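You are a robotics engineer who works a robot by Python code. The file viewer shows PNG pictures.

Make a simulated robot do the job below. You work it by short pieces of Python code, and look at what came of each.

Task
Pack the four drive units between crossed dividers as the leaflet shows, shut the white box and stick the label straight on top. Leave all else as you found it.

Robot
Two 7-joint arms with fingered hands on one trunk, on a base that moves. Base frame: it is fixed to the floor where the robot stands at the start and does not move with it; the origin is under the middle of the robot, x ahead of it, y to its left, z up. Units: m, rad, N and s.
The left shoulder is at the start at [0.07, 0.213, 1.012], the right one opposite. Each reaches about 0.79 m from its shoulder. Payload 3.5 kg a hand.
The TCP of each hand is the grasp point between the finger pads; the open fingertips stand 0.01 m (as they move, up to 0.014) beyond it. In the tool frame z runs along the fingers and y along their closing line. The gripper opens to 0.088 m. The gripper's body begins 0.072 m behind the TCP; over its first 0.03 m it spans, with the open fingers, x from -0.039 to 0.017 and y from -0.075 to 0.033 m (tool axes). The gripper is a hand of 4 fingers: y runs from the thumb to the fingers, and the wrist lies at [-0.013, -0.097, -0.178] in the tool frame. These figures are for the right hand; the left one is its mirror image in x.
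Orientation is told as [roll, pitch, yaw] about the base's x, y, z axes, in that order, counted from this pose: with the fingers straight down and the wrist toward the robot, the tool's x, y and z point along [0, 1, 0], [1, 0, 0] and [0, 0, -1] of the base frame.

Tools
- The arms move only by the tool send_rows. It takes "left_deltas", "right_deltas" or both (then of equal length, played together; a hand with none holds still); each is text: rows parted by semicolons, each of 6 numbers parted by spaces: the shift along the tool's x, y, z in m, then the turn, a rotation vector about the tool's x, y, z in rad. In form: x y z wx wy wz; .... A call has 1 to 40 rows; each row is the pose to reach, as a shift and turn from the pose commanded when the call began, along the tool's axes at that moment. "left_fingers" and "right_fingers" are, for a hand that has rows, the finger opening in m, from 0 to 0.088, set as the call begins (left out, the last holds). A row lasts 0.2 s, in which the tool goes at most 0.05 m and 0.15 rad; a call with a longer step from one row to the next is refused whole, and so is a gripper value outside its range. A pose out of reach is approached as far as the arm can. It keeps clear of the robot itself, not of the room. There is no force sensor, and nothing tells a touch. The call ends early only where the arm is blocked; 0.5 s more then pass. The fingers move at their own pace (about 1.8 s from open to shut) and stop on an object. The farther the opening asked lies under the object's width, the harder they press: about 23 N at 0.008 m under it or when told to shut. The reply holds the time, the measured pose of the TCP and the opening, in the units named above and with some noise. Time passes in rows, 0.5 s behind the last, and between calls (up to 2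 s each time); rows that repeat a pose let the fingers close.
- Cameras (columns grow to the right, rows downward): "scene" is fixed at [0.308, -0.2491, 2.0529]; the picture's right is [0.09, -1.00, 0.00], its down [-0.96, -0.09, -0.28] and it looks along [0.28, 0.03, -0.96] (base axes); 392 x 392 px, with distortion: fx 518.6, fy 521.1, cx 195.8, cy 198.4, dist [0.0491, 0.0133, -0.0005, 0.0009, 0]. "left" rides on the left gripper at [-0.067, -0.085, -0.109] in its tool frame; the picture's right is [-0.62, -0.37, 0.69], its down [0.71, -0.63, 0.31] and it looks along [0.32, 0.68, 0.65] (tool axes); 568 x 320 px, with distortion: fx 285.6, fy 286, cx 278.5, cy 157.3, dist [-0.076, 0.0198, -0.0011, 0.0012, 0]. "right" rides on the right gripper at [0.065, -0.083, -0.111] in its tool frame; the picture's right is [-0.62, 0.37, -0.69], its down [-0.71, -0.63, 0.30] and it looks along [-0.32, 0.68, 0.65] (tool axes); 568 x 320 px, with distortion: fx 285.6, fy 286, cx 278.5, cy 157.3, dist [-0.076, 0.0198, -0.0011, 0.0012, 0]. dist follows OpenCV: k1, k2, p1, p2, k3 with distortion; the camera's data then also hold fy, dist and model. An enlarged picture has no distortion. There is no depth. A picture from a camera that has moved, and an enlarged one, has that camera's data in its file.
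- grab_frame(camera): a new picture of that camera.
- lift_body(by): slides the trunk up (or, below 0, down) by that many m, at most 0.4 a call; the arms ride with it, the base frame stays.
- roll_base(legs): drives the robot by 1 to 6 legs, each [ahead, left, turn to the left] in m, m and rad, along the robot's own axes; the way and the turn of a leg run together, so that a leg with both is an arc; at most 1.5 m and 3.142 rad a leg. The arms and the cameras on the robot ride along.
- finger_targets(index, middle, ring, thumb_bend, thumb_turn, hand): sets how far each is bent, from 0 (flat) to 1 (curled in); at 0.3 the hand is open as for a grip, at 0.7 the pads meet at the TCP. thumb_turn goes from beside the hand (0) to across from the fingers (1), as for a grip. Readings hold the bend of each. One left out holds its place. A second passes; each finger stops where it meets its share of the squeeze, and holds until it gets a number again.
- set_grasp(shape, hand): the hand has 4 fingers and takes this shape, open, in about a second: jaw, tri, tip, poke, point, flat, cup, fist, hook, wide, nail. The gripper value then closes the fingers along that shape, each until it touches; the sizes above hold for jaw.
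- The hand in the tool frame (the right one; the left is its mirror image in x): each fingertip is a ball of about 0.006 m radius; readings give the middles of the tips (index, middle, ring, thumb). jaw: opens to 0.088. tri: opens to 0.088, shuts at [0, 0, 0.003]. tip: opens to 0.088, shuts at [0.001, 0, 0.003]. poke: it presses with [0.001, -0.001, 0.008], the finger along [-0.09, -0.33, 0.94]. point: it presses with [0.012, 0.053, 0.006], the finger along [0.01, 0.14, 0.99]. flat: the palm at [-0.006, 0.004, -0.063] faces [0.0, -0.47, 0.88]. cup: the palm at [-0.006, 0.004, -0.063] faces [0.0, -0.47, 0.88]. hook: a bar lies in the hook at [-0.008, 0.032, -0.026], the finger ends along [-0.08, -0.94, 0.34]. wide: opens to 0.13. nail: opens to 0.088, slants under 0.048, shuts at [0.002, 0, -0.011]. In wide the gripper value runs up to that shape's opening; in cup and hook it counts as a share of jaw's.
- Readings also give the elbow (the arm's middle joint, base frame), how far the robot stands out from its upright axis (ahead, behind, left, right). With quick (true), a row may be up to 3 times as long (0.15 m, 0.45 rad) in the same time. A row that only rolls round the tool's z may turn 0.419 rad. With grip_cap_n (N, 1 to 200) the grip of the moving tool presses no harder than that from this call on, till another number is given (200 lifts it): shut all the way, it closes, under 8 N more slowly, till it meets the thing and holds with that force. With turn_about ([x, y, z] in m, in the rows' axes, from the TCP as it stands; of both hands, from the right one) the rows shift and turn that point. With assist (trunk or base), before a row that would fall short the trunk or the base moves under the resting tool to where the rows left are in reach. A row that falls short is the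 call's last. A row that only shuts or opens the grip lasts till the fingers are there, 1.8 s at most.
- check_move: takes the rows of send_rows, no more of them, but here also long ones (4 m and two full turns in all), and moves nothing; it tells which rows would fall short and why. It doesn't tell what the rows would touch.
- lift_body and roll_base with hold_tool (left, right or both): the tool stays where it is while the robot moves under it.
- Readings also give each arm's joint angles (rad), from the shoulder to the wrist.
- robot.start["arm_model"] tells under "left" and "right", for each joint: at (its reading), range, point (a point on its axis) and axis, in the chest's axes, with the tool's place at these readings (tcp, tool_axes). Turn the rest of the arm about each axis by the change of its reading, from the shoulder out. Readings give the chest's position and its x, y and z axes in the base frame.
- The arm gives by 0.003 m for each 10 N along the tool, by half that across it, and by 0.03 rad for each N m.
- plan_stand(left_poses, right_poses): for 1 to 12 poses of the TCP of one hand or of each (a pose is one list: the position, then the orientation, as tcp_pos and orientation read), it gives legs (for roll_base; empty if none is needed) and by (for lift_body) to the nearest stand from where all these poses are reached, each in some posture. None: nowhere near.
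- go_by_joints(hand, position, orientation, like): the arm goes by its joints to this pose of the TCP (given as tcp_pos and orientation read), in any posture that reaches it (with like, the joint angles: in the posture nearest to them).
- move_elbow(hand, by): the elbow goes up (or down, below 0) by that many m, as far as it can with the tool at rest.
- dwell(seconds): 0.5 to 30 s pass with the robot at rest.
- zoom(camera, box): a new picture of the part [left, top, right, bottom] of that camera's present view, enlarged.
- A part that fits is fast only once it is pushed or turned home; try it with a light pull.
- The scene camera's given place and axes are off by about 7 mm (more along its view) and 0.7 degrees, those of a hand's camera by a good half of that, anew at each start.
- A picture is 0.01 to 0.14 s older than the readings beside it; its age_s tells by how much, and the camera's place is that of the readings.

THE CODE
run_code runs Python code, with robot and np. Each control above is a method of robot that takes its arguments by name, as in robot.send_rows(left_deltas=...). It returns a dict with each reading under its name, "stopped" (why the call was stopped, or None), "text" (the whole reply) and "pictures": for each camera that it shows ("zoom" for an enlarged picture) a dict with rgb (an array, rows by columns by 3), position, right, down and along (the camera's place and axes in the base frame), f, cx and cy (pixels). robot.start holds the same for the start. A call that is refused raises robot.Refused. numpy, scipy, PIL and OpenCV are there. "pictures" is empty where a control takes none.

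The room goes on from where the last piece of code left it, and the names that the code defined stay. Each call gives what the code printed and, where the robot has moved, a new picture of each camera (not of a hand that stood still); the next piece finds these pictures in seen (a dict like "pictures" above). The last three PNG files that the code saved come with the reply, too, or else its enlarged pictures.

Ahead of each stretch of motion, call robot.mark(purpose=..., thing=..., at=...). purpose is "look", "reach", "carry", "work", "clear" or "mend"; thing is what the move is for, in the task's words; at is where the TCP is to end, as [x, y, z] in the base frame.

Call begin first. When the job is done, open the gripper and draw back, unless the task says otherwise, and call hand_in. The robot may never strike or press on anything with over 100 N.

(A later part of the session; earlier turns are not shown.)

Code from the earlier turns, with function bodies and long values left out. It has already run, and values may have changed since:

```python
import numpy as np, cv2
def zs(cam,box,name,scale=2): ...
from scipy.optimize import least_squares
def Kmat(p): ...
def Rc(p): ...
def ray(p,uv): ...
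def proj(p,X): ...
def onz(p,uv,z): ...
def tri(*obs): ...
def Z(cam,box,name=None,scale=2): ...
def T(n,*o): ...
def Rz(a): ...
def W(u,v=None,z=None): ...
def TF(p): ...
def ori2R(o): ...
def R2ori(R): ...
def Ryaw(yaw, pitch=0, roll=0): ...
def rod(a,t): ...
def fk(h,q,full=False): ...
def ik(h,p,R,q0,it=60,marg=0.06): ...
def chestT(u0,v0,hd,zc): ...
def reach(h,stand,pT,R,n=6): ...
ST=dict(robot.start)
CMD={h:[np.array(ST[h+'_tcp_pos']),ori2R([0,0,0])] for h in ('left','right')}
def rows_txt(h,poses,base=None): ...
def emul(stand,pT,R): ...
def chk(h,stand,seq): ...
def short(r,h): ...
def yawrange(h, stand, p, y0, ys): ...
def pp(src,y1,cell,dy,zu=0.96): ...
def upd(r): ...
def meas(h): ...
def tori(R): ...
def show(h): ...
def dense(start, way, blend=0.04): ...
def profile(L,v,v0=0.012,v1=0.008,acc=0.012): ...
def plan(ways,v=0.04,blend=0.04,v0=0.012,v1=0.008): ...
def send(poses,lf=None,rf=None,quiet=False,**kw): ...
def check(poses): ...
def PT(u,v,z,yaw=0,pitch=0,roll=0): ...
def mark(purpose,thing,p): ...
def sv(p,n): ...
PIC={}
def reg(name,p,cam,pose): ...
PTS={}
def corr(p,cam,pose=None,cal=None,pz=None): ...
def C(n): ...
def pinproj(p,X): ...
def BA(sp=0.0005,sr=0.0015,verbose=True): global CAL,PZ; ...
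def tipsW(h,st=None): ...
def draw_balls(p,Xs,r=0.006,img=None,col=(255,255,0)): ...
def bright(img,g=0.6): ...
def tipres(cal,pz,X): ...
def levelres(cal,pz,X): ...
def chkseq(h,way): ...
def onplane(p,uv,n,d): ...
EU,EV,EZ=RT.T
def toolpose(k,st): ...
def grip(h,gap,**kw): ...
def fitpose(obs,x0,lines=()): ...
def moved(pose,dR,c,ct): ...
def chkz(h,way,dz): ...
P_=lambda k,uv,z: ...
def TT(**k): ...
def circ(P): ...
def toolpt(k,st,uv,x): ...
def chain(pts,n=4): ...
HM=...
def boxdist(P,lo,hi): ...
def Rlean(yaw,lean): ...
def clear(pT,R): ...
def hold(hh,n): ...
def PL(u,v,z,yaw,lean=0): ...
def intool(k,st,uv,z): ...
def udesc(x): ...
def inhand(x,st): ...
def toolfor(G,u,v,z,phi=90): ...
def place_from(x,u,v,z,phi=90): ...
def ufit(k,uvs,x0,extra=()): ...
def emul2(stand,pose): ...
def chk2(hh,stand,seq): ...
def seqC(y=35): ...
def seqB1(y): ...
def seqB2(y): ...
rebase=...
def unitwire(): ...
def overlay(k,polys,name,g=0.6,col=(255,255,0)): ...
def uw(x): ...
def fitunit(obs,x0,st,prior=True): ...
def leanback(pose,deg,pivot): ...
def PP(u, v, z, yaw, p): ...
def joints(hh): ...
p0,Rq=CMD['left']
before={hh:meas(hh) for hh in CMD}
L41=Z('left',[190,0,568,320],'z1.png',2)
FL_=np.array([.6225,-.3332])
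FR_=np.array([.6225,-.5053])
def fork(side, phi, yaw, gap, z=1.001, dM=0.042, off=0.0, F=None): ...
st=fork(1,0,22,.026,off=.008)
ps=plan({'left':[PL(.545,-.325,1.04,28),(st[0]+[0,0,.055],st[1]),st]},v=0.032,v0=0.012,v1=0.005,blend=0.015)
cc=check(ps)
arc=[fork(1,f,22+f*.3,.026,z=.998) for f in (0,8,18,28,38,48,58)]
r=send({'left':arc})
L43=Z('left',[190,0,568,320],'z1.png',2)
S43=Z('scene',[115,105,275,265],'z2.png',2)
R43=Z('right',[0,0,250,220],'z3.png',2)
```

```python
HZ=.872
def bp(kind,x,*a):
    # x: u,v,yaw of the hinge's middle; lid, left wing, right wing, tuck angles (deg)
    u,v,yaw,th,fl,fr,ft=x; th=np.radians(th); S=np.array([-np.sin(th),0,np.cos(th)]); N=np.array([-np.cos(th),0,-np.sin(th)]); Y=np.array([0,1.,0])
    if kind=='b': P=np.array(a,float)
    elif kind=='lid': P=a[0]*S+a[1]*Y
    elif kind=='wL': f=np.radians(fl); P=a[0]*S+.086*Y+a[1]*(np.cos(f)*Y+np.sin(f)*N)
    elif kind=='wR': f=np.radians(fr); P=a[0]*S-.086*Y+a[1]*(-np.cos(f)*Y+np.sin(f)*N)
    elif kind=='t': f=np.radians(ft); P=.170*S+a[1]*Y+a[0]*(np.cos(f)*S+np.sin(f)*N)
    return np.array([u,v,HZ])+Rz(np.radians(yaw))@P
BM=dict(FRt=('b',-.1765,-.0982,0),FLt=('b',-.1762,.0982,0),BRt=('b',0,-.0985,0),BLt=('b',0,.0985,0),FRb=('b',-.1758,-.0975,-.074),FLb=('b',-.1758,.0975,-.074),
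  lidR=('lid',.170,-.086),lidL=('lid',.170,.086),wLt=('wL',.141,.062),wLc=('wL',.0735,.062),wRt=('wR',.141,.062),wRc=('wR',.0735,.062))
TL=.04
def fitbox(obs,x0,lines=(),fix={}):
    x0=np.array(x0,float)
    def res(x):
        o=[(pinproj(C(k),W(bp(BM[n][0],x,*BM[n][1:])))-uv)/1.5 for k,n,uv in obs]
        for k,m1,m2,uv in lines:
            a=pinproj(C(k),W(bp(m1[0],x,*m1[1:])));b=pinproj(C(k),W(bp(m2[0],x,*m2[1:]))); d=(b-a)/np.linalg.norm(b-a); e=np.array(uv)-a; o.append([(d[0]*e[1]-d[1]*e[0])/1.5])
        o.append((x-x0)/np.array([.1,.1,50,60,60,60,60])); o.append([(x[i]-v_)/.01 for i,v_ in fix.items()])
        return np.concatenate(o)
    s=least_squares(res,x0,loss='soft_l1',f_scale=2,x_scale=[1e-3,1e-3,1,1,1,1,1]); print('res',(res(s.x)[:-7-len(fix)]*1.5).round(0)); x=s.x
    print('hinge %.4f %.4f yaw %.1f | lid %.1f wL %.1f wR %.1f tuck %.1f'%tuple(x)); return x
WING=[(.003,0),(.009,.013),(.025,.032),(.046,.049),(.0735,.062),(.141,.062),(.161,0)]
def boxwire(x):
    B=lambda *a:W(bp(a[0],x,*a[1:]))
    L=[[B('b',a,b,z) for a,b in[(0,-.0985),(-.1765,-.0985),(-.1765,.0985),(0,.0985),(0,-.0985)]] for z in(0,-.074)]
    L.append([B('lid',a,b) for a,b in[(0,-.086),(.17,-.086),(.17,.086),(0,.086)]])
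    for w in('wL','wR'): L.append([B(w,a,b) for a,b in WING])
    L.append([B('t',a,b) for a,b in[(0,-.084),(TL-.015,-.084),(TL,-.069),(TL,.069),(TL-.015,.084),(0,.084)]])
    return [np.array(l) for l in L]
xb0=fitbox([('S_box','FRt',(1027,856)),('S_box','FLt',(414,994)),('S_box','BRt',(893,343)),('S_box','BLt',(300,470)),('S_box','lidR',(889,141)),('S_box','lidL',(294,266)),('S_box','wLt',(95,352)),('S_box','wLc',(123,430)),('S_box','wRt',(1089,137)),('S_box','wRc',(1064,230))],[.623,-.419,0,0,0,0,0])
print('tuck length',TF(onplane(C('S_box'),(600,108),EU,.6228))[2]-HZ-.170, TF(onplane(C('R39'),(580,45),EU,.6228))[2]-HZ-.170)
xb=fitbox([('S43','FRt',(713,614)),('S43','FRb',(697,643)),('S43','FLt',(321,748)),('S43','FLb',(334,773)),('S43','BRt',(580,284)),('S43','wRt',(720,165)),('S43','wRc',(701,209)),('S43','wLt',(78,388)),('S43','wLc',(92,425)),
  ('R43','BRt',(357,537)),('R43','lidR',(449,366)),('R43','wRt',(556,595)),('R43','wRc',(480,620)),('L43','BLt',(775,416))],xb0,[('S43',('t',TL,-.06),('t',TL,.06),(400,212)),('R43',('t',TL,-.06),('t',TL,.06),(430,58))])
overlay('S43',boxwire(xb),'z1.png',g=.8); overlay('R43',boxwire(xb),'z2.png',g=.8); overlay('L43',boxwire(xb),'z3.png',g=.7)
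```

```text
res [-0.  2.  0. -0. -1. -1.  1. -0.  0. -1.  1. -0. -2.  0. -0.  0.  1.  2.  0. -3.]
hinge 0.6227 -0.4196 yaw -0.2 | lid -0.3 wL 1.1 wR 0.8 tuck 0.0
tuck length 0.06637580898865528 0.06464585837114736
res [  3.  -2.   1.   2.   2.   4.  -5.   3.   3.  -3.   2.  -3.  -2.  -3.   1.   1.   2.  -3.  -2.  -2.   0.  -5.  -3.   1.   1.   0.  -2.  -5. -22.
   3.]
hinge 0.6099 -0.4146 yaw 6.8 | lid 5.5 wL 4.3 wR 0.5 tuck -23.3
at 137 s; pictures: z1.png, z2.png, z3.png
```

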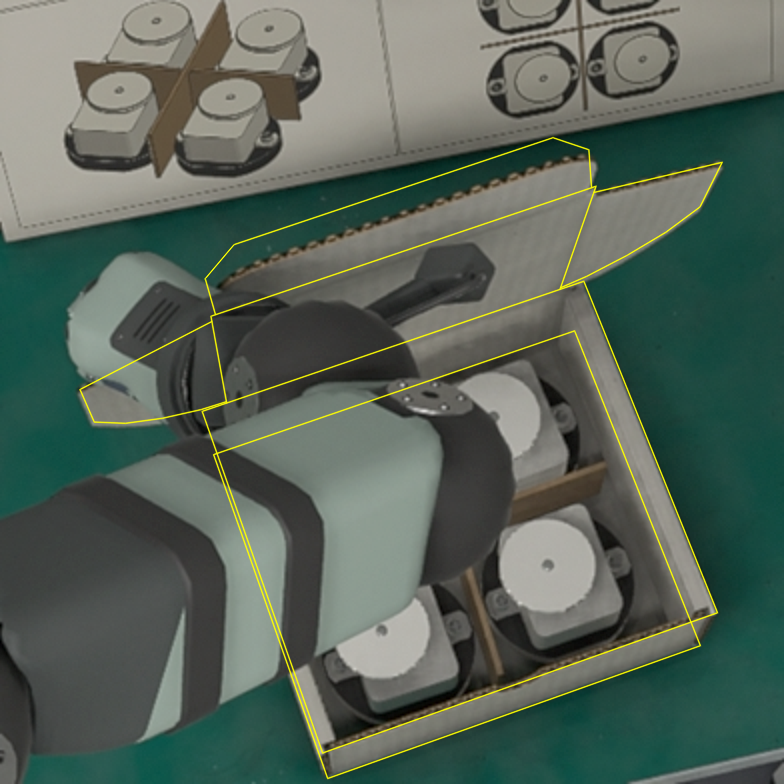

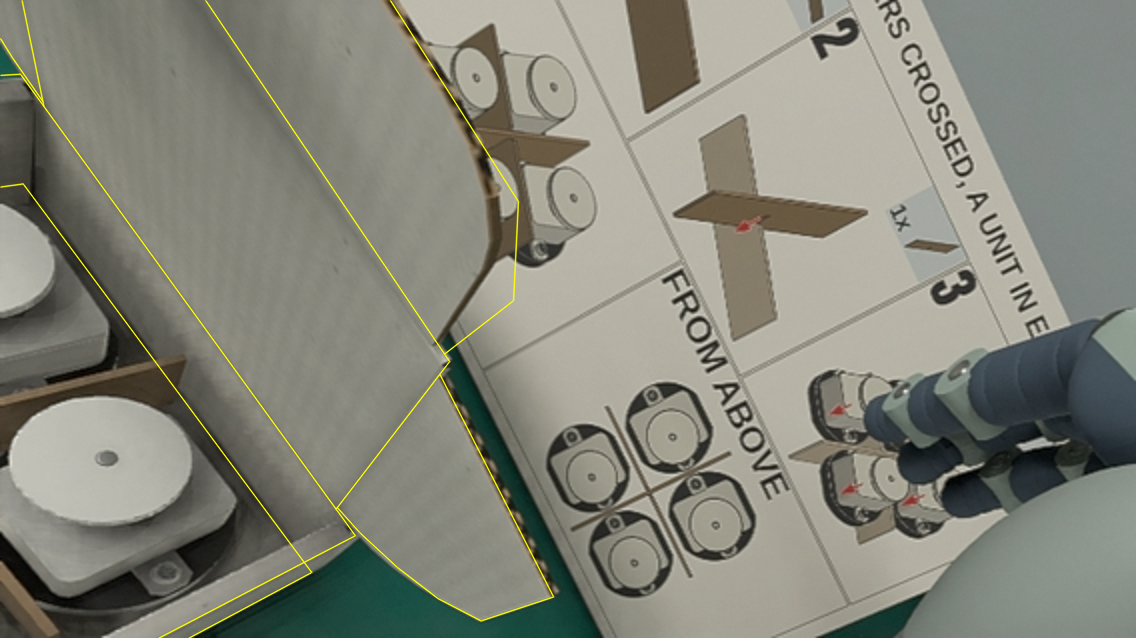

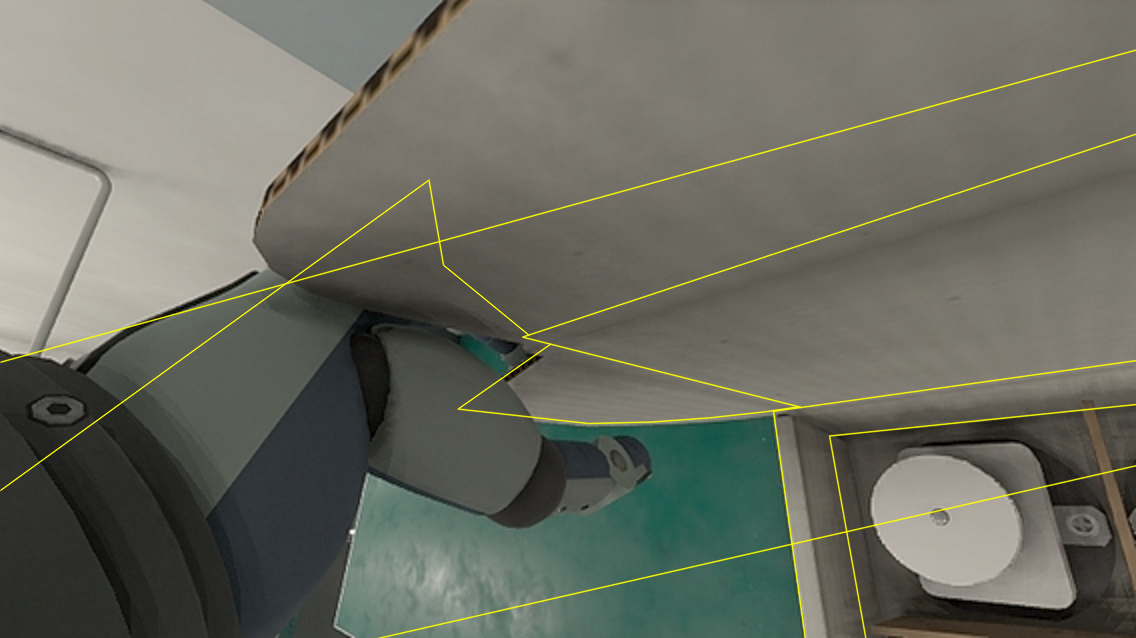

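```python
TL=.0655
o43=[('S43','FRt',(713,614)),('S43','FRb',(697,643)),('S43','FLt',(321,748)),('S43','FLb',(334,773)),('S43','BRt',(580,284)),('S43','wRt',(720,165)),('S43','wRc',(701,209)),('S43','wLt',(78,388)),('S43','wLc',(92,425)),
  ('R43','BRt',(357,537)),('R43','lidR',(449,366)),('R43','wRt',(556,595)),('R43','wRc',(480,620)),('L43','BLt',(775,416))]
xb=fitbox(o43,xb0,[('S43',('t',TL,-.06),('t',TL,.06),(400,212)),('R43',('t',TL,-.06),('t',TL,.06),(430,58)),('L43',('t',TL,.04),('t',TL,.06),(380,75))])
tp,tR=meas('left'); tips=TF(tipsW('left'))
def lidcoords(x,P):
    o=bp('lid',x,0,0); S=bp('lid',x,1,0)-o; Y=bp('lid',x,0,1)-o; N=np.cross(S,Y); return np.array([(P-o)@S,(P-o)@Y,(P-o)@N]).T
print('tips s,y,front',lidcoords(xb,tips).round(4))
print('hand parts',lidcoords(xb,TF(tp+np.array([(-.011,.025,-.064),(-.012,0,-.075),(-.012,-.02,-.09),(-.008,.036,-.027),(0,-.04,-.045)])@tR.T)).round(4))
overlay('L43',boxwire(xb),'z3.png',g=.7)
```

```text
res [  4.  -2.   1.   1.   2.   4.  -5.   3.   3.  -4.   2.  -3.  -2.  -3.   1.   1.   1.  -3.  -1.  -2.   0.  -5.  -3.   1.   1.   0.  -2.  -5.   3.
   5. -33.]
hinge 0.6100 -0.4145 yaw 6.9 | lid 5.6 wL 4.0 wR 0.8 tuck 2.1
tips s,y,front [[ 0.1269  0.1077 -0.0082]
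 [ 0.1277  0.1198 -0.0015]
 [ 0.1798  0.1169  0.022 ]
 [ 0.1309  0.092   0.0279]]
hand parts [[ 0.193   0.1071 -0.0228]
 [ 0.206   0.0929 -0.0034]
 [ 0.2226  0.0823  0.012 ]
 [ 0.1554  0.1154 -0.0269]
 [ 0.1801  0.0816  0.0396]]
at 137 s; pictures: z3.png
```

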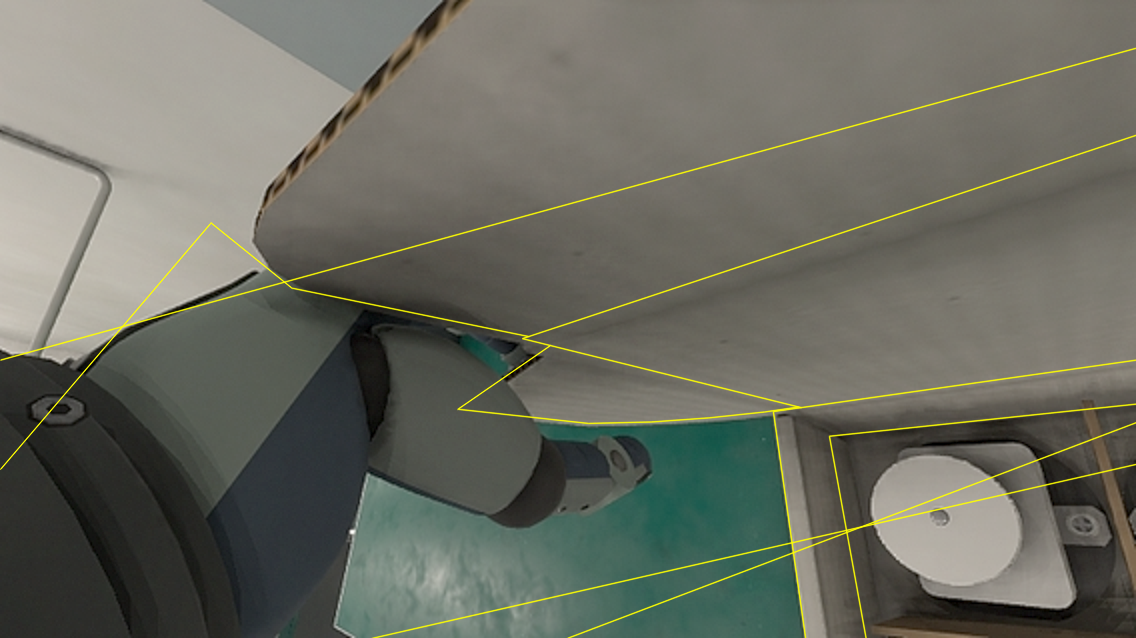

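```python
import inspect
for c in ['scene','left','right']:
    r=robot.grab_frame(camera=c)
    from PIL import Image
    im=Image.fromarray(r['pictures'][c]['rgb'])
    if c=='scene': im=im.resize((980,980),Image.LANCZOS)
    else: im=im.resize((1136,640),Image.LANCZOS)
    im.save(f'now_{c}.png')
print(r['text'])
print(xb)
```

```text
taken
[ 0.61   -0.4145  6.9109  5.6332  3.9608  0.7713  2.1353]
at 137 s; pictures: now_scene.png, now_left.png, now_right.png
```

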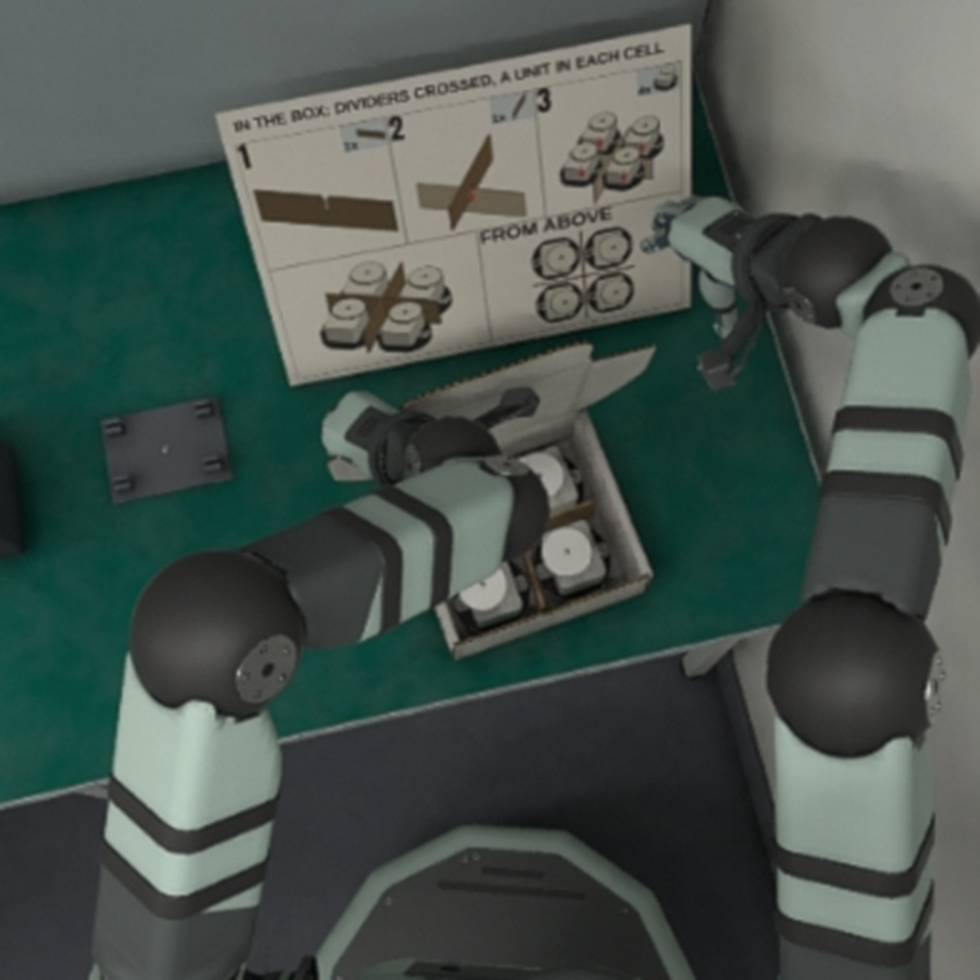

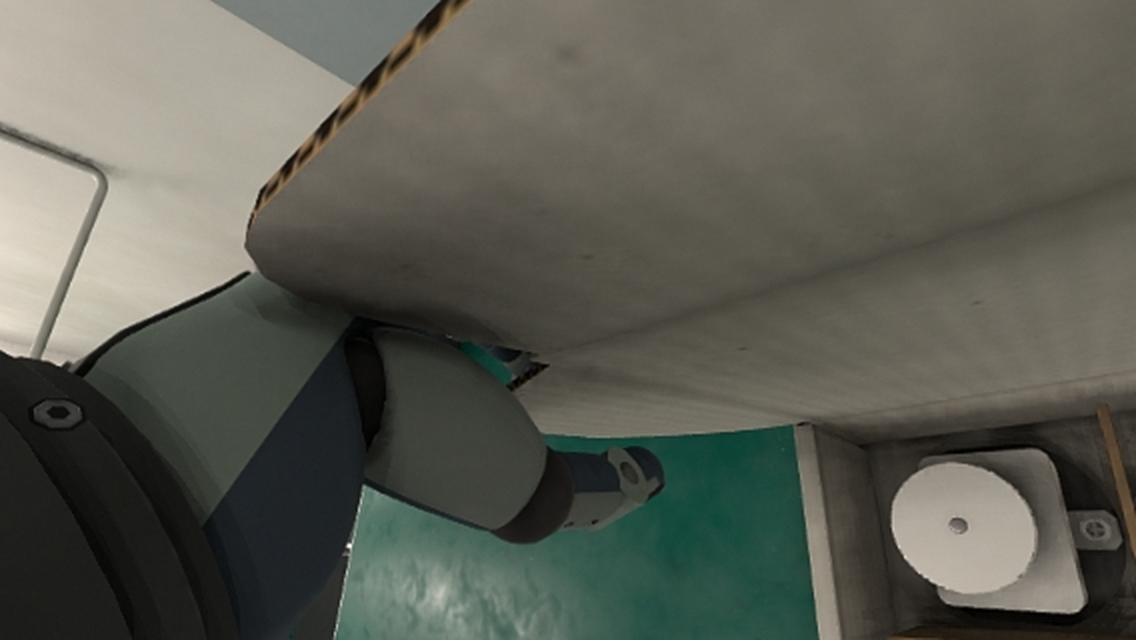

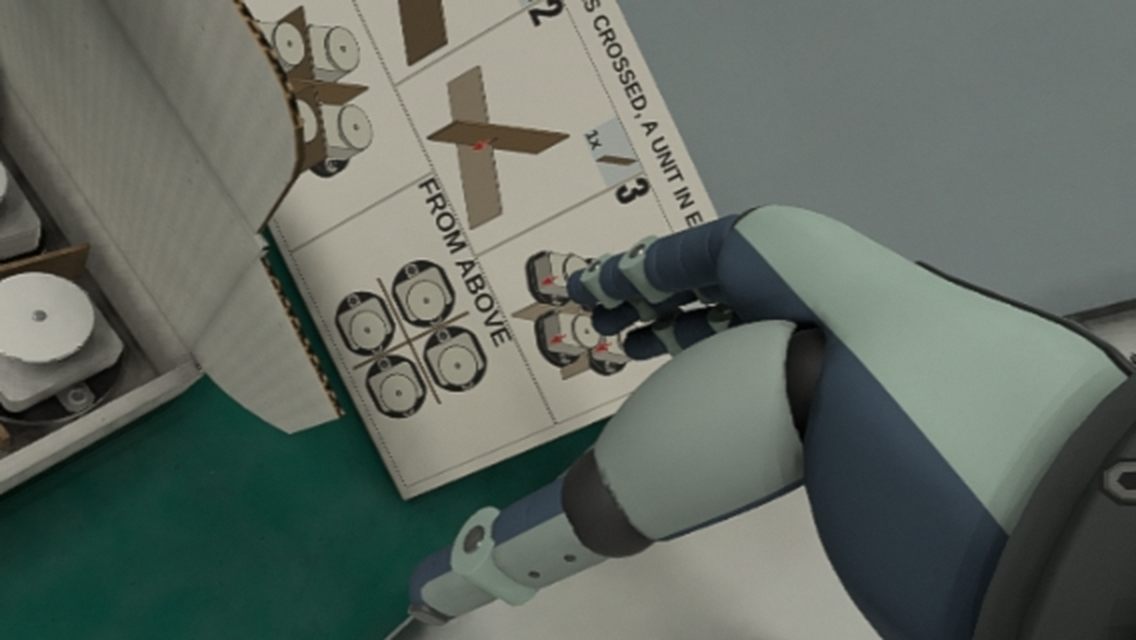

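```python
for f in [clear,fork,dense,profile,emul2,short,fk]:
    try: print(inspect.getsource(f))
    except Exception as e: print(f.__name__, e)
print(type(HM)); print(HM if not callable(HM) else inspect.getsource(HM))
print(WING,BM,HZ)
print(ST.keys()); 
for hh in('left','right'): show(hh); print(joints(hh).round(3)); print(ST[hh+'_fingertips'])
print(ST['chest position'])
```

```text
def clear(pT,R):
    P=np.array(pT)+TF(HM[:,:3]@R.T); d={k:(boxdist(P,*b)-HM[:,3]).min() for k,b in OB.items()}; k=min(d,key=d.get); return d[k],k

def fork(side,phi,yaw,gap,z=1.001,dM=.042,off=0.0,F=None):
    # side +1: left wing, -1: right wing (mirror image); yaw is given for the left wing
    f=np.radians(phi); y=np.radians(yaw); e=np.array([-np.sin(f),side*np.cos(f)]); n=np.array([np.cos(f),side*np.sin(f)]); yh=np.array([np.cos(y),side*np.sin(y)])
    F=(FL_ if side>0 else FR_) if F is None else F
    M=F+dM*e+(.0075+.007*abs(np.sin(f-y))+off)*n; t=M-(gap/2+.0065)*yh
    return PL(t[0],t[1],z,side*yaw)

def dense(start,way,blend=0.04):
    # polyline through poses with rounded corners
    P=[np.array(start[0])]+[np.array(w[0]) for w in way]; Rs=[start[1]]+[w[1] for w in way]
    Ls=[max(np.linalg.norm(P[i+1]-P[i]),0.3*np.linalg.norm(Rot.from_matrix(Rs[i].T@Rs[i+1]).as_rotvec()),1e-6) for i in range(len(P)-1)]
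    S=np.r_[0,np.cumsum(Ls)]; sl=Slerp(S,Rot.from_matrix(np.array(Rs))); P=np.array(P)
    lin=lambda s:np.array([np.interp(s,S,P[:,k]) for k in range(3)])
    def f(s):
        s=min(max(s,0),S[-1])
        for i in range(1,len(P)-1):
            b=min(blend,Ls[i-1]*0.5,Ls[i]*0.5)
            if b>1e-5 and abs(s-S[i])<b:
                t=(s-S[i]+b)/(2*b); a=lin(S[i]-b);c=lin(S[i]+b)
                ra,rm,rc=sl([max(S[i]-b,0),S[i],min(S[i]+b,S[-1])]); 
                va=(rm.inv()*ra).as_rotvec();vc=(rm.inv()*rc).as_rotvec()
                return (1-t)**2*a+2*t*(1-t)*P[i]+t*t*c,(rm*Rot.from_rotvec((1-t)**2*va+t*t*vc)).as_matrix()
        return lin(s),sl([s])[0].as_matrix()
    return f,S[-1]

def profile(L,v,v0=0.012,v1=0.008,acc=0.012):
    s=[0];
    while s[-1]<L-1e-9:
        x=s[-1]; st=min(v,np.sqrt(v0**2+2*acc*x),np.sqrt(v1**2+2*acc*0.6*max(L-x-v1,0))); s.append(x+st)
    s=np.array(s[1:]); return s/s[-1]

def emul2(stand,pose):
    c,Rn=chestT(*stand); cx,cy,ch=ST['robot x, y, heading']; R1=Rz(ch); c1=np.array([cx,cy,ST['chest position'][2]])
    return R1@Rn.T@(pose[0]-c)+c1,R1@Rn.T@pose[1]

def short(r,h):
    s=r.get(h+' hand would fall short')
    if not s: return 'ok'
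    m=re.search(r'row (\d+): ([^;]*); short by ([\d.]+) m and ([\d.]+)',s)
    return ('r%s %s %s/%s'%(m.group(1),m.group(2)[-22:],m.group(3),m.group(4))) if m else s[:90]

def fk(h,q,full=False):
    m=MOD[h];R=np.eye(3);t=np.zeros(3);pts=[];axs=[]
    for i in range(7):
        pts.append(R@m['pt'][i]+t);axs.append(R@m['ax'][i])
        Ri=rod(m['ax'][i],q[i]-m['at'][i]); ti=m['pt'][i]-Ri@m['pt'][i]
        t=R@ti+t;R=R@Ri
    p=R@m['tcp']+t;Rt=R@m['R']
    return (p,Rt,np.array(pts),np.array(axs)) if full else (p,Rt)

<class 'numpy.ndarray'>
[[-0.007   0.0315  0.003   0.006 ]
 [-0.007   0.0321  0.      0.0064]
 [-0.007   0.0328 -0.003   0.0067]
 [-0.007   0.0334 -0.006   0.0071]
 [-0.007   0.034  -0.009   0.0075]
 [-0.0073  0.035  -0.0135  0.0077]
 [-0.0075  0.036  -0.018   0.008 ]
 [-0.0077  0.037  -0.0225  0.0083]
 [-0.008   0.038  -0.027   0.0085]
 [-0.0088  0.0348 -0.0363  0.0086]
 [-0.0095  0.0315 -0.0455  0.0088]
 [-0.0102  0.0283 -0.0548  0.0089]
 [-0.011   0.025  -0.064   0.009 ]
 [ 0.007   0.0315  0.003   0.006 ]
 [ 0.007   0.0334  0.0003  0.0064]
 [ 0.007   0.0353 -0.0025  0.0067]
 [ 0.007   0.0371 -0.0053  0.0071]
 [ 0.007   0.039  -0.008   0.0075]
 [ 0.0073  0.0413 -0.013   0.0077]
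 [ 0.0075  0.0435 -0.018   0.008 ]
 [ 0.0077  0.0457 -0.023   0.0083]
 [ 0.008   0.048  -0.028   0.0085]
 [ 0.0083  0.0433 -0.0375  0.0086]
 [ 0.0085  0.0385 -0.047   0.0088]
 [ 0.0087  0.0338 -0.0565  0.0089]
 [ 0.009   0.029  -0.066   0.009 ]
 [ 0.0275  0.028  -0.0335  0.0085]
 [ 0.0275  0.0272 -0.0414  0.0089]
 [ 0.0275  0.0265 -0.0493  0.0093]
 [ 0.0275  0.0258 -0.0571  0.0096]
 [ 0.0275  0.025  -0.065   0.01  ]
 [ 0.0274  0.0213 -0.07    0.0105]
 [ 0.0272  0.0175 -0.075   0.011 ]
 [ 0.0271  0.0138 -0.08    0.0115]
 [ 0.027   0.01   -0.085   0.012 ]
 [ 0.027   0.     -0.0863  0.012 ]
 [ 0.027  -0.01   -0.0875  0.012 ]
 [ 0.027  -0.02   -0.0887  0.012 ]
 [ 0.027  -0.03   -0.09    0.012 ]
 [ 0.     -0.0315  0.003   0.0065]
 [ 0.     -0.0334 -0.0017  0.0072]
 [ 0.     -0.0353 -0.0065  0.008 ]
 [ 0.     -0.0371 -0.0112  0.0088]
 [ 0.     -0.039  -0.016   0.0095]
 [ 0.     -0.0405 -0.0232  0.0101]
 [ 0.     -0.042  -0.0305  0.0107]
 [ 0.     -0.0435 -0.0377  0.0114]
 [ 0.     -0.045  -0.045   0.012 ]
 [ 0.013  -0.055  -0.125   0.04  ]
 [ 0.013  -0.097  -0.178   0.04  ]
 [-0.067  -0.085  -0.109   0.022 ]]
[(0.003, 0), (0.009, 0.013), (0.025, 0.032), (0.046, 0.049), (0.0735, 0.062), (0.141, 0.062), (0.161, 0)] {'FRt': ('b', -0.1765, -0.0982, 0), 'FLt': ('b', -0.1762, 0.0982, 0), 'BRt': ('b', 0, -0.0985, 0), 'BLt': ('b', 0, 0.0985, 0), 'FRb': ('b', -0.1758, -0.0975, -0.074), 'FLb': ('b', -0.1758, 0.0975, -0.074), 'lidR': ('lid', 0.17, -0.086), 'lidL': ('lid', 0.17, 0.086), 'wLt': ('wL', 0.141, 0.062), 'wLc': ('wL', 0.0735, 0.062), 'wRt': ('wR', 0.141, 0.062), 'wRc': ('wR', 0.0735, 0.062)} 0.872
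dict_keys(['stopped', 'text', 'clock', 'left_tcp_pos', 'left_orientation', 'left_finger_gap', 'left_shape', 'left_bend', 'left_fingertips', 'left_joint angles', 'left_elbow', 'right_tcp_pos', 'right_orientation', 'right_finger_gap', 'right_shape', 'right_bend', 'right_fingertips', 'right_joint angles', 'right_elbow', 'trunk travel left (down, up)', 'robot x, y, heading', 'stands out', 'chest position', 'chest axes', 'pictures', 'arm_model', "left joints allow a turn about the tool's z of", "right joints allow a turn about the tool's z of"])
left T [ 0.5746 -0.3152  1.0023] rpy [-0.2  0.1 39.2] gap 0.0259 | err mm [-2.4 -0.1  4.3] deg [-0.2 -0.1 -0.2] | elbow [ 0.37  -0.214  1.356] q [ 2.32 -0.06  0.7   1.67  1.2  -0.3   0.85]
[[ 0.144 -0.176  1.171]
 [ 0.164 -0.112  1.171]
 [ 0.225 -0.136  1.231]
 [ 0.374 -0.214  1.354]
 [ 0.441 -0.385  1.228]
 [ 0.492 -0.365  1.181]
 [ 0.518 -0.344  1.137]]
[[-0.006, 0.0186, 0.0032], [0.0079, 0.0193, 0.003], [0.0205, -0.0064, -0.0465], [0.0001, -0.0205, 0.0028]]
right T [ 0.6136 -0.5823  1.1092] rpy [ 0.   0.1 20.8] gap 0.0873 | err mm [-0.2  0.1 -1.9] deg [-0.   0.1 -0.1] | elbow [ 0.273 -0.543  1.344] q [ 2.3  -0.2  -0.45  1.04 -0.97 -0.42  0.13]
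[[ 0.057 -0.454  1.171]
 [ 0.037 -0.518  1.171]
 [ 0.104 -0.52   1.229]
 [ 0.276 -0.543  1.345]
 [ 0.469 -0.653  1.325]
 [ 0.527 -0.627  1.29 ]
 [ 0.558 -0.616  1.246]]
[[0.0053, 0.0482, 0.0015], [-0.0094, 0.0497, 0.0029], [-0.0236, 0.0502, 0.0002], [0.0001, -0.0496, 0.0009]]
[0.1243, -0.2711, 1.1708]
at 137 s; pictures: none, as the robot has not moved
```

```python
from scipy.spatial import cKDTree
from matplotlib.path import Path as MP
```

```text
Traceback (most recent call last):
  File "code96", line 3, in <module>
    from matplotlib.path import Path as MP
ModuleNotFoundError: No module named 'matplotlib'
at 137 s; pictures: none, as the robot has not moved
```

```python
from scipy.spatial import cKDTree
WG=np.array(WING)
def cloud(x,st=.003):
    D={}
    D['lid']=np.array([bp('lid',x,s,y) for s in np.arange(0,.1701,st*2) for y in np.linspace(-.086,.086,30)])
    wp=[(s,d) for s in np.arange(.003,.161,st) for d in np.linspace(0,np.interp(s,WG[:,0],WG[:,1]),16)]
    for w in('wL','wR'): D[w]=np.array([bp(w,x,s,d) for s,d in wp])
    D['t']=np.array([bp('t',x,a,y) for a in np.linspace(0,TL,16) for y in np.linspace(-1,1,40)*(.084-max(0,a-TL+.015))])
    D['box']=np.array([bp('b',x,a,b,z) for z in np.linspace(-.074,0,10) for a,b in [(a,s*.0985) for a in np.linspace(0,-.1765,30) for s in(1,-1)]+[(e,b) for b in np.linspace(-.0985,.0985,30) for e in(0,-.1765)]])
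    return {k:cKDTree(v) for k,v in D.items()}
def handballs(hh,gap,shape='jaw'):
    # right-hand coordinates, mirrored for the left
    B=[];nm=[]
    def chain(n,pts):
        for a,b in zip(pts[:-1],pts[1:]):
            for t in np.linspace(0,1,5): B.append(np.array(a)*(1-t)+np.array(b)*t); nm.append(n)
    y=gap/2+.0062
    for n,x0,x1,z0,e in(('index',.005,.011,.003,0),('middle',-.009,-.009,.003,.004),('ring',-.023,-.028,0,.004)):
        if n=='ring' and shape!='jaw': chain(n,[(-.02,-.006,-.0465,.006),(-.0275,.028,-.0335,.0085),(-.0275,.025,-.065,.01)]); continue
        chain(n,[(x0,y,z0,.006),(x0,y*.8+.010+e,-.010,.0075),(x0*.7+x1*.3,y*.55+.024+e,-.028,.0085),(x1,.025,-.065,.009)])
    chain('thumb',[(0,-y,.003,.0065),(0,-y*.8-.013,-.016,.0095),(0,-y*.3-.033,-.045,.013),(0,-.04,-.085,.018)])
    for xx in(.008,-.01,-.027): chain('palm',[(xx,.025,-.065,.01),(xx,.01,-.085,.012),(xx,-.03,-.09,.012)])
    chain('wrist',[(-.011,-.04,-.11,.032),(-.013,-.055,-.125,.04),(-.013,-.097,-.178,.045)])
    chain('cam',[(.065,-.083,-.111,.02),(.03,-.085,-.135,.015)])
    B=np.array(B)
    if hh=='left': B[:,0]*=-1
    return B,np.array(nm)
def ballsT(hh,pose,gap,shape='jaw'):
    B,nm=handballs(hh,gap,shape); return TF(pose[0]+B[:,:3]@pose[1].T),B[:,3],nm
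def clr(hh,pose,gap,x,shape='jaw',cl=None,top=4):
    P,r,nm=ballsT(hh,pose,gap,shape); cl=cl or cloud(x); o=[]
    for k,t in cl.items():
        d=t.query(P)[0]-r-.0015
        for n in set(nm): o.append((round(d[nm==n].min()*1000),str(n),k))
    return sorted(o)[:top]
def wingpose(side,x,phi,s,d,yaw,lean,gap,off=0):
    # index tip on the outer face of the wing; yaw relative to the box (left-hand sense), lean outward
    k='wL' if side>0 else 'wR'; x=np.array(x,float); x[4 if side>0 else 5]=phi
    P=bp(k,x,s,d); e=bp(k,x,s,d+1)-P; S=bp(k,x,s+1,d)-P; n=np.cross(e,S)*side
    R=Rlean(x[2]+side*yaw,-side*lean)
    tip=np.array([-side*.006,gap/2+.0055,.003])
    return (W(P+n*(.0075+off))-R@tip,R)
print(clr('left',meas('left'),.026,xb,'tri'))
x5=xb.copy()
for ph in(0,30,60,90,120):
    ps=wingpose(1,x5,ph,.088,.047,0,40,.07); x5[4]=ph
    print(ph,TF(ps[0]),tori(ps[1]).round(0),'wrist',TF(ps[0]+ps[1]@[.013,-.097,-.178]).round(3),clr('left',ps,.07,x5,'tri'))
x0_=xb.copy(); x0_[3:]=0
for yaw,lean in((0,40),(0,30),(-15,35),(15,35),(-30,35)):
    seq=[wingpose(1,x0_,0,.088,.047,yaw,lean,.07,.008)]+[wingpose(1,xb,ph,.088,.047,yaw,lean,.07) for ph in(0,30,60,90,120,135)]
    print(yaw,lean,chkseq('left',seq))
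```

```text
[(-5, 'palm', 't'), (-4, 'middle', 'wL'), (2, 'index', 'wL'), (10, 'wrist', 't')]
0 [ 0.5519 -0.281   0.9588] [-40.   0.   7.] wrist [ 0.441 -0.169  1.087] [(0, 'middle', 'wL'), (1, 'index', 'wL'), (16, 'palm', 'wL'), (24, 'ring', 'wL')]
30 [ 0.528  -0.2865  0.9563] [-40.   0.   7.] wrist [ 0.417 -0.175  1.084] [(1, 'index', 'wL'), (6, 'middle', 'wL'), (22, 'palm', 'wL'), (30, 'ring', 'wL')]
60 [ 0.51   -0.3032  0.9544] [-40.   0.   7.] wrist [ 0.399 -0.191  1.082] [(1, 'index', 'wL'), (10, 'middle', 'wL'), (30, 'palm', 'wL'), (38, 'ring', 'wL')]
90 [ 0.5028 -0.3268  0.9534] [-40.   0.   7.] wrist [ 0.392 -0.215  1.081] [(1, 'index', 'wL'), (12, 'middle', 'wL'), (37, 'index', 'lid'), (38, 'palm', 'wL')]
120 [ 0.5082 -0.3508  0.9537] [-40.   0.   7.] wrist [ 0.397 -0.239  1.082] [(0, 'index', 'wL'), (10, 'middle', 'wL'), (26, 'index', 'lid'), (26, 'middle', 'lid')]
0 40 ok
0 30 ok
-15 35 ok
15 35 ok
-30 35 ok
at 137 s; pictures: scene
```

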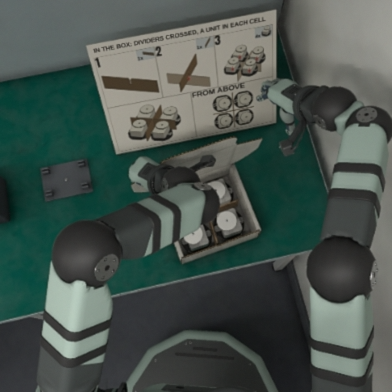

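```python
p=Z('scene',[115,105,275,265],'s0.png',1); reg('S_w0',p,'scene',None) if False else None
print({k:v[1:] for k,v in list(PIC.items())[-8:]})
```

```text
{'L40': ('left', 'L40'), 'S40': ('scene', None), 'L41': ('left', 'L41'), 'L42': ('left', 'L42'), 'S42': ('scene', None), 'L43': ('left', 'L43'), 'S43': ('scene', None), 'R43': ('right', 'R43')}
at 137 s; pictures: s0.png
```

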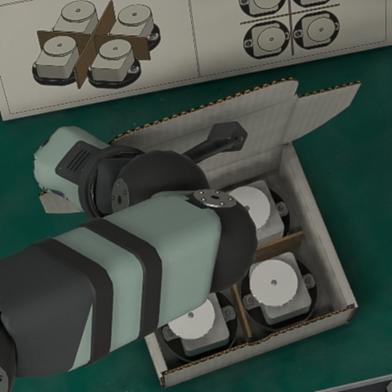

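```python
reg('S44',p,'scene',None)
wh=P_('S44',(274,283),.8645); print(wh)
x0_=xb.copy(); x0_[3:]=0
Lstart=wingpose(1,x0_,0,.088,.047,0,38,.07,.008)
c=TF(CMD['left'][0])
mid=(W(c+[.006,.016,-.002]),Rlean(28,-10))
Rabove=PT(wh[0]+.004,wh[1]-.004,.93,22); Rpress=PT(wh[0]+.002,wh[1]-.005,.8735-.005,22)
Rmid=PT(.53,-.555,1.07,22)
ps=plan({'left':[mid,Lstart],'right':[Rmid,Rabove,Rpress]},v=.04)
print(len(ps['left']),check(ps))
c1,c0=cloud(xb),cloud(x0_)
for i,(a,b) in enumerate(zip(ps['left'],ps['right'])):
    g=min(.07,.026+.0098*(i+1)); gr=max(0,.087-.0098*(i+1))
    A,ra,_=ballsT('left',a,g,'tri');B,rb,_=ballsT('right',b,gr)
    print(i,clr('left',a,g,xb,'tri',c1,2),clr('left',a,g,xb,'tri',c0,2),clr('right',b,gr,xb,'jaw',c1,1),(np.linalg.norm(A[:,None]-B,axis=2)-ra[:,None]-rb).min().round(3))
```

```text
[ 0.4874 -0.4621  0.8645]
12 ['ok', 'ok']
0 [(-3, 'palm', 't'), (3, 'middle', 'wL')] [(-8, 'middle', 'wL'), (-4, 'index', 'wL')] [(68, 'index', 't')] 0.128
1 [(3, 'palm', 't'), (9, 'ring', 'wL')] [(-4, 'middle', 'wL'), (2, 'index', 'wL')] [(52, 'index', 't')] 0.133
2 [(10, 'ring', 'wL'), (11, 'palm', 't')] [(3, 'middle', 'wL'), (5, 'ring', 'wL')] [(37, 'index', 't')] 0.131
3 [(9, 'ring', 'wL'), (23, 'palm', 't')] [(4, 'ring', 'wL'), (11, 'middle', 'wL')] [(30, 'index', 't')] 0.127
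4 [(5, 'ring', 'wL'), (29, 'middle', 'wL')] [(5, 'ring', 'wL'), (14, 'middle', 'wL')] [(35, 'middle', 't')] 0.126
5 [(6, 'ring', 'wL'), (24, 'middle', 'wL')] [(10, 'middle', 'wL'), (10, 'ring', 'wL')] [(40, 'ring', 'wR')] 0.128
6 [(12, 'ring', 'wL'), (23, 'index', 'wL')] [(7, 'index', 'wL'), (10, 'middle', 'wL')] [(52, 'ring', 'lid')] 0.132
7 [(18, 'ring', 'wL'), (19, 'index', 'wL')] [(4, 'index', 'wL'), (10, 'palm', 'wL')] [(63, 'ring', 'lid')] 0.139
8 [(17, 'palm', 'wL'), (18, 'index', 'wL')] [(4, 'index', 'wL'), (10, 'middle', 'wL')] [(48, 'ring', 'box')] 0.142
9 [(18, 'index', 'wL'), (18, 'palm', 'wL')] [(5, 'index', 'wL'), (10, 'middle', 'wL')] [(36, 'ring', 'box')] 0.144
10 [(19, 'index', 'wL'), (19, 'palm', 'wL')] [(6, 'index', 'wL'), (9, 'middle', 'wL')] [(28, 'thumb', 'box')] 0.147
11 [(19, 'index', 'wL'), (20, 'middle', 'wL')] [(7, 'index', 'wL'), (9, 'middle', 'wL')] [(23, 'thumb', 'box')] 0.149
at 137 s; pictures: scene
```

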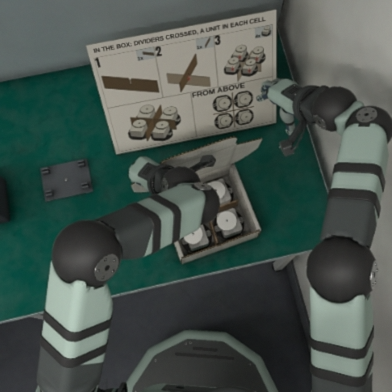

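```python
mark('mend','white box: left lid wing, gripped farther out while the right hand steadies the box',Lstart[0])
ps=plan({'left':[mid,Lstart],'right':[Rmid,Rabove,Rpress]},v=.036,v0=.008,v1=.005)
r=send(ps,lf=.07,rf=0.0)
print(ST['right_fingertips'],TF(tipsW('right')),TF(tipsW('left')))
reg('S45',Z('scene',[115,105,275,265],'s.png',2),'scene',None)
reg('L45',Z('left',[190,0,568,320],'l.png',2),'left','L45')
reg('R45',Z('right',[0,0,320,320],'r.png',2),'right','R45')
```

```text
rows 13 clock 141.0
left T [ 0.5681 -0.2776  0.9612] rpy [-38.3   0.2   7. ] gap 0.0723 | err mm [-0.3  1.4  2.5] deg [-0.3  0.1  0. ] | elbow [0.392 0.038 1.286] q [2.28 0.84 0.48 2.22 0.26 0.58 0.06]
right T [ 0.4891 -0.4657  0.8752] rpy [ 0.1  0.2 21.7] gap 0.0002 | err mm [-0.3  1.4  6.7] deg [ 0.   0.2 -0.3] | elbow [ 0.288 -0.541  1.32 ] q [ 2.21 -0.17  0.19  1.9  -0.22  0.28 -0.44]
[[0.0039, -0.0014, 0.0021], [-0.0104, -0.0013, 0.0008], [-0.0232, 0.0034, -0.0005], [-0.0011, -0.0062, 0.002]] [[ 0.4863 -0.4626  0.8731]
 [ 0.4917 -0.4759  0.8744]
 [ 0.5008 -0.486   0.8756]
 [ 0.4837 -0.469   0.8732]] [[ 0.6103 -0.2808  0.9631]
 [ 0.6084 -0.2693  0.9543]
 [ 0.5564 -0.2338  0.985 ]
 [ 0.5272 -0.2843  0.9589]]
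at 141 s; pictures: scene, right, left, s.png, l.png, r.png
```

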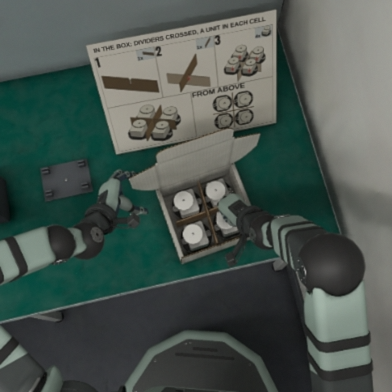

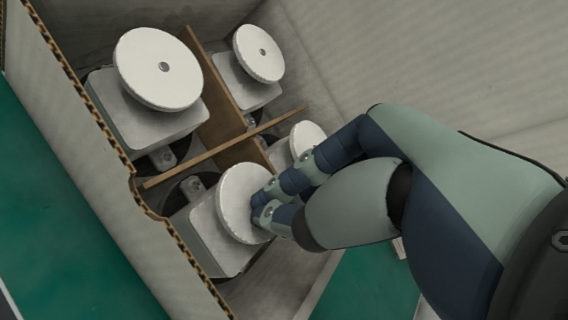

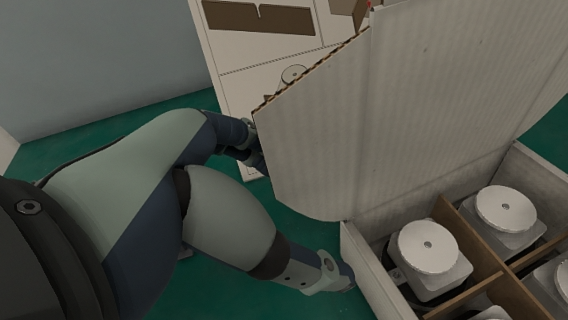

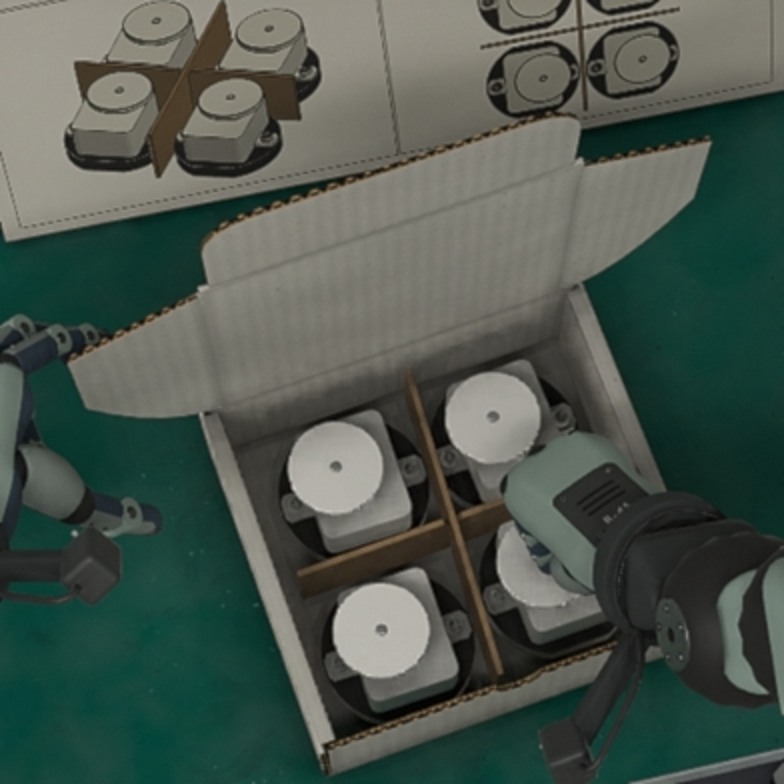

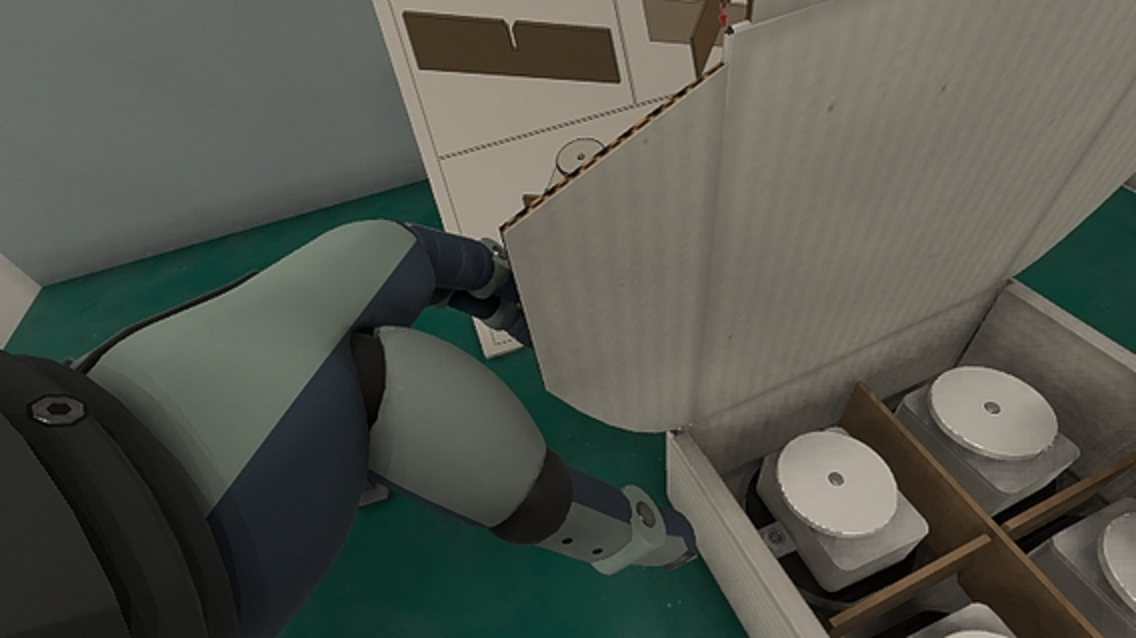

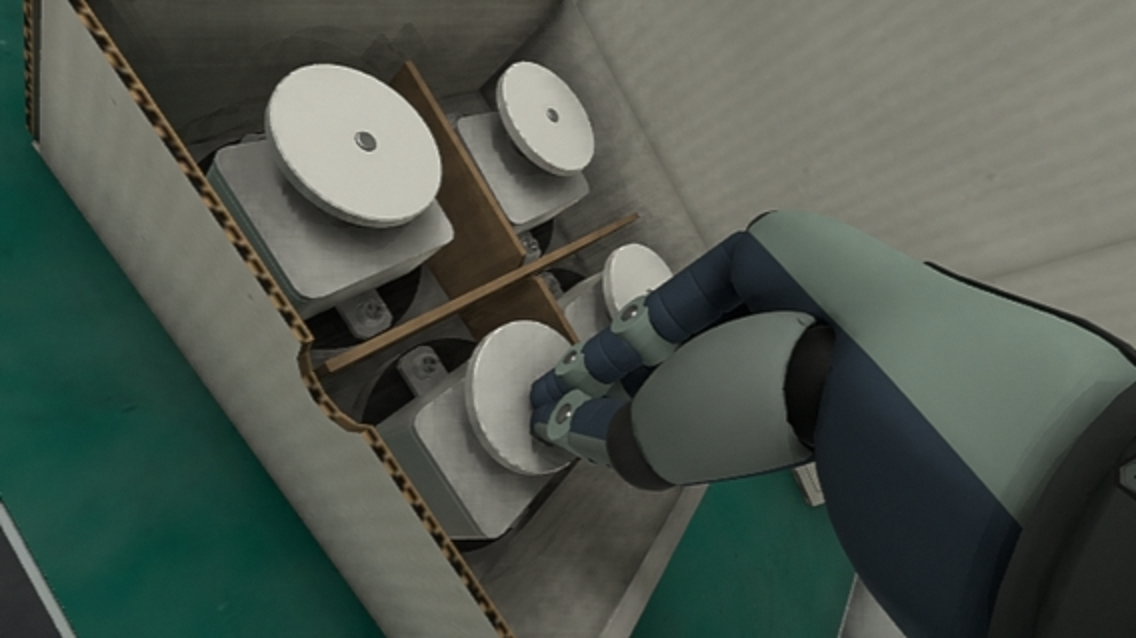

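```python
obs=[('S45','BLt',(201,411)),('S45','BRt',(581,286)),('S45','lidL',(199,288)),('S45','lidR',(583,160)),('S45','wLt',(69,360)),('S45','wLc',(86,406)),('S45','wRt',(711,139)),('S45','wRc',(696,196)),('S45','FLb',(329,774)),('S45','FLt',(325,747)),
('L45','wLt',(501,231)),('L45','wLc',(546,389)),('L45','lidL',(728,29)),('L45','BLt',(668,432)),('L45','BRt',(1012,279))]
xb=fitbox(obs,xb)
overlay('S45',boxwire(xb),'s.png',.9); overlay('L45',boxwire(xb),'l.png',.9)
print(lidcoords(xb,TF(tipsW('left'))))
```

```text
res [ 1. -0.  2. -5.  1. -1.  2. -2.  1.  1.  2. -1.  2.  0. -1. -1. -0.  2. -3.  5. -1.  2. -2. -1. -1.  1.  0.  0.  0. -3.]
hinge 0.6099 -0.4146 yaw 6.8 | lid 1.1 wL 2.2 wR 0.4 tuck 2.1
[[ 0.0907  0.1328 -0.0179]
 [ 0.0819  0.1445 -0.0173]
 [ 0.1136  0.1859  0.0295]
 [ 0.0882  0.1391  0.0651]]
at 141 s; pictures: s.png, l.png
```

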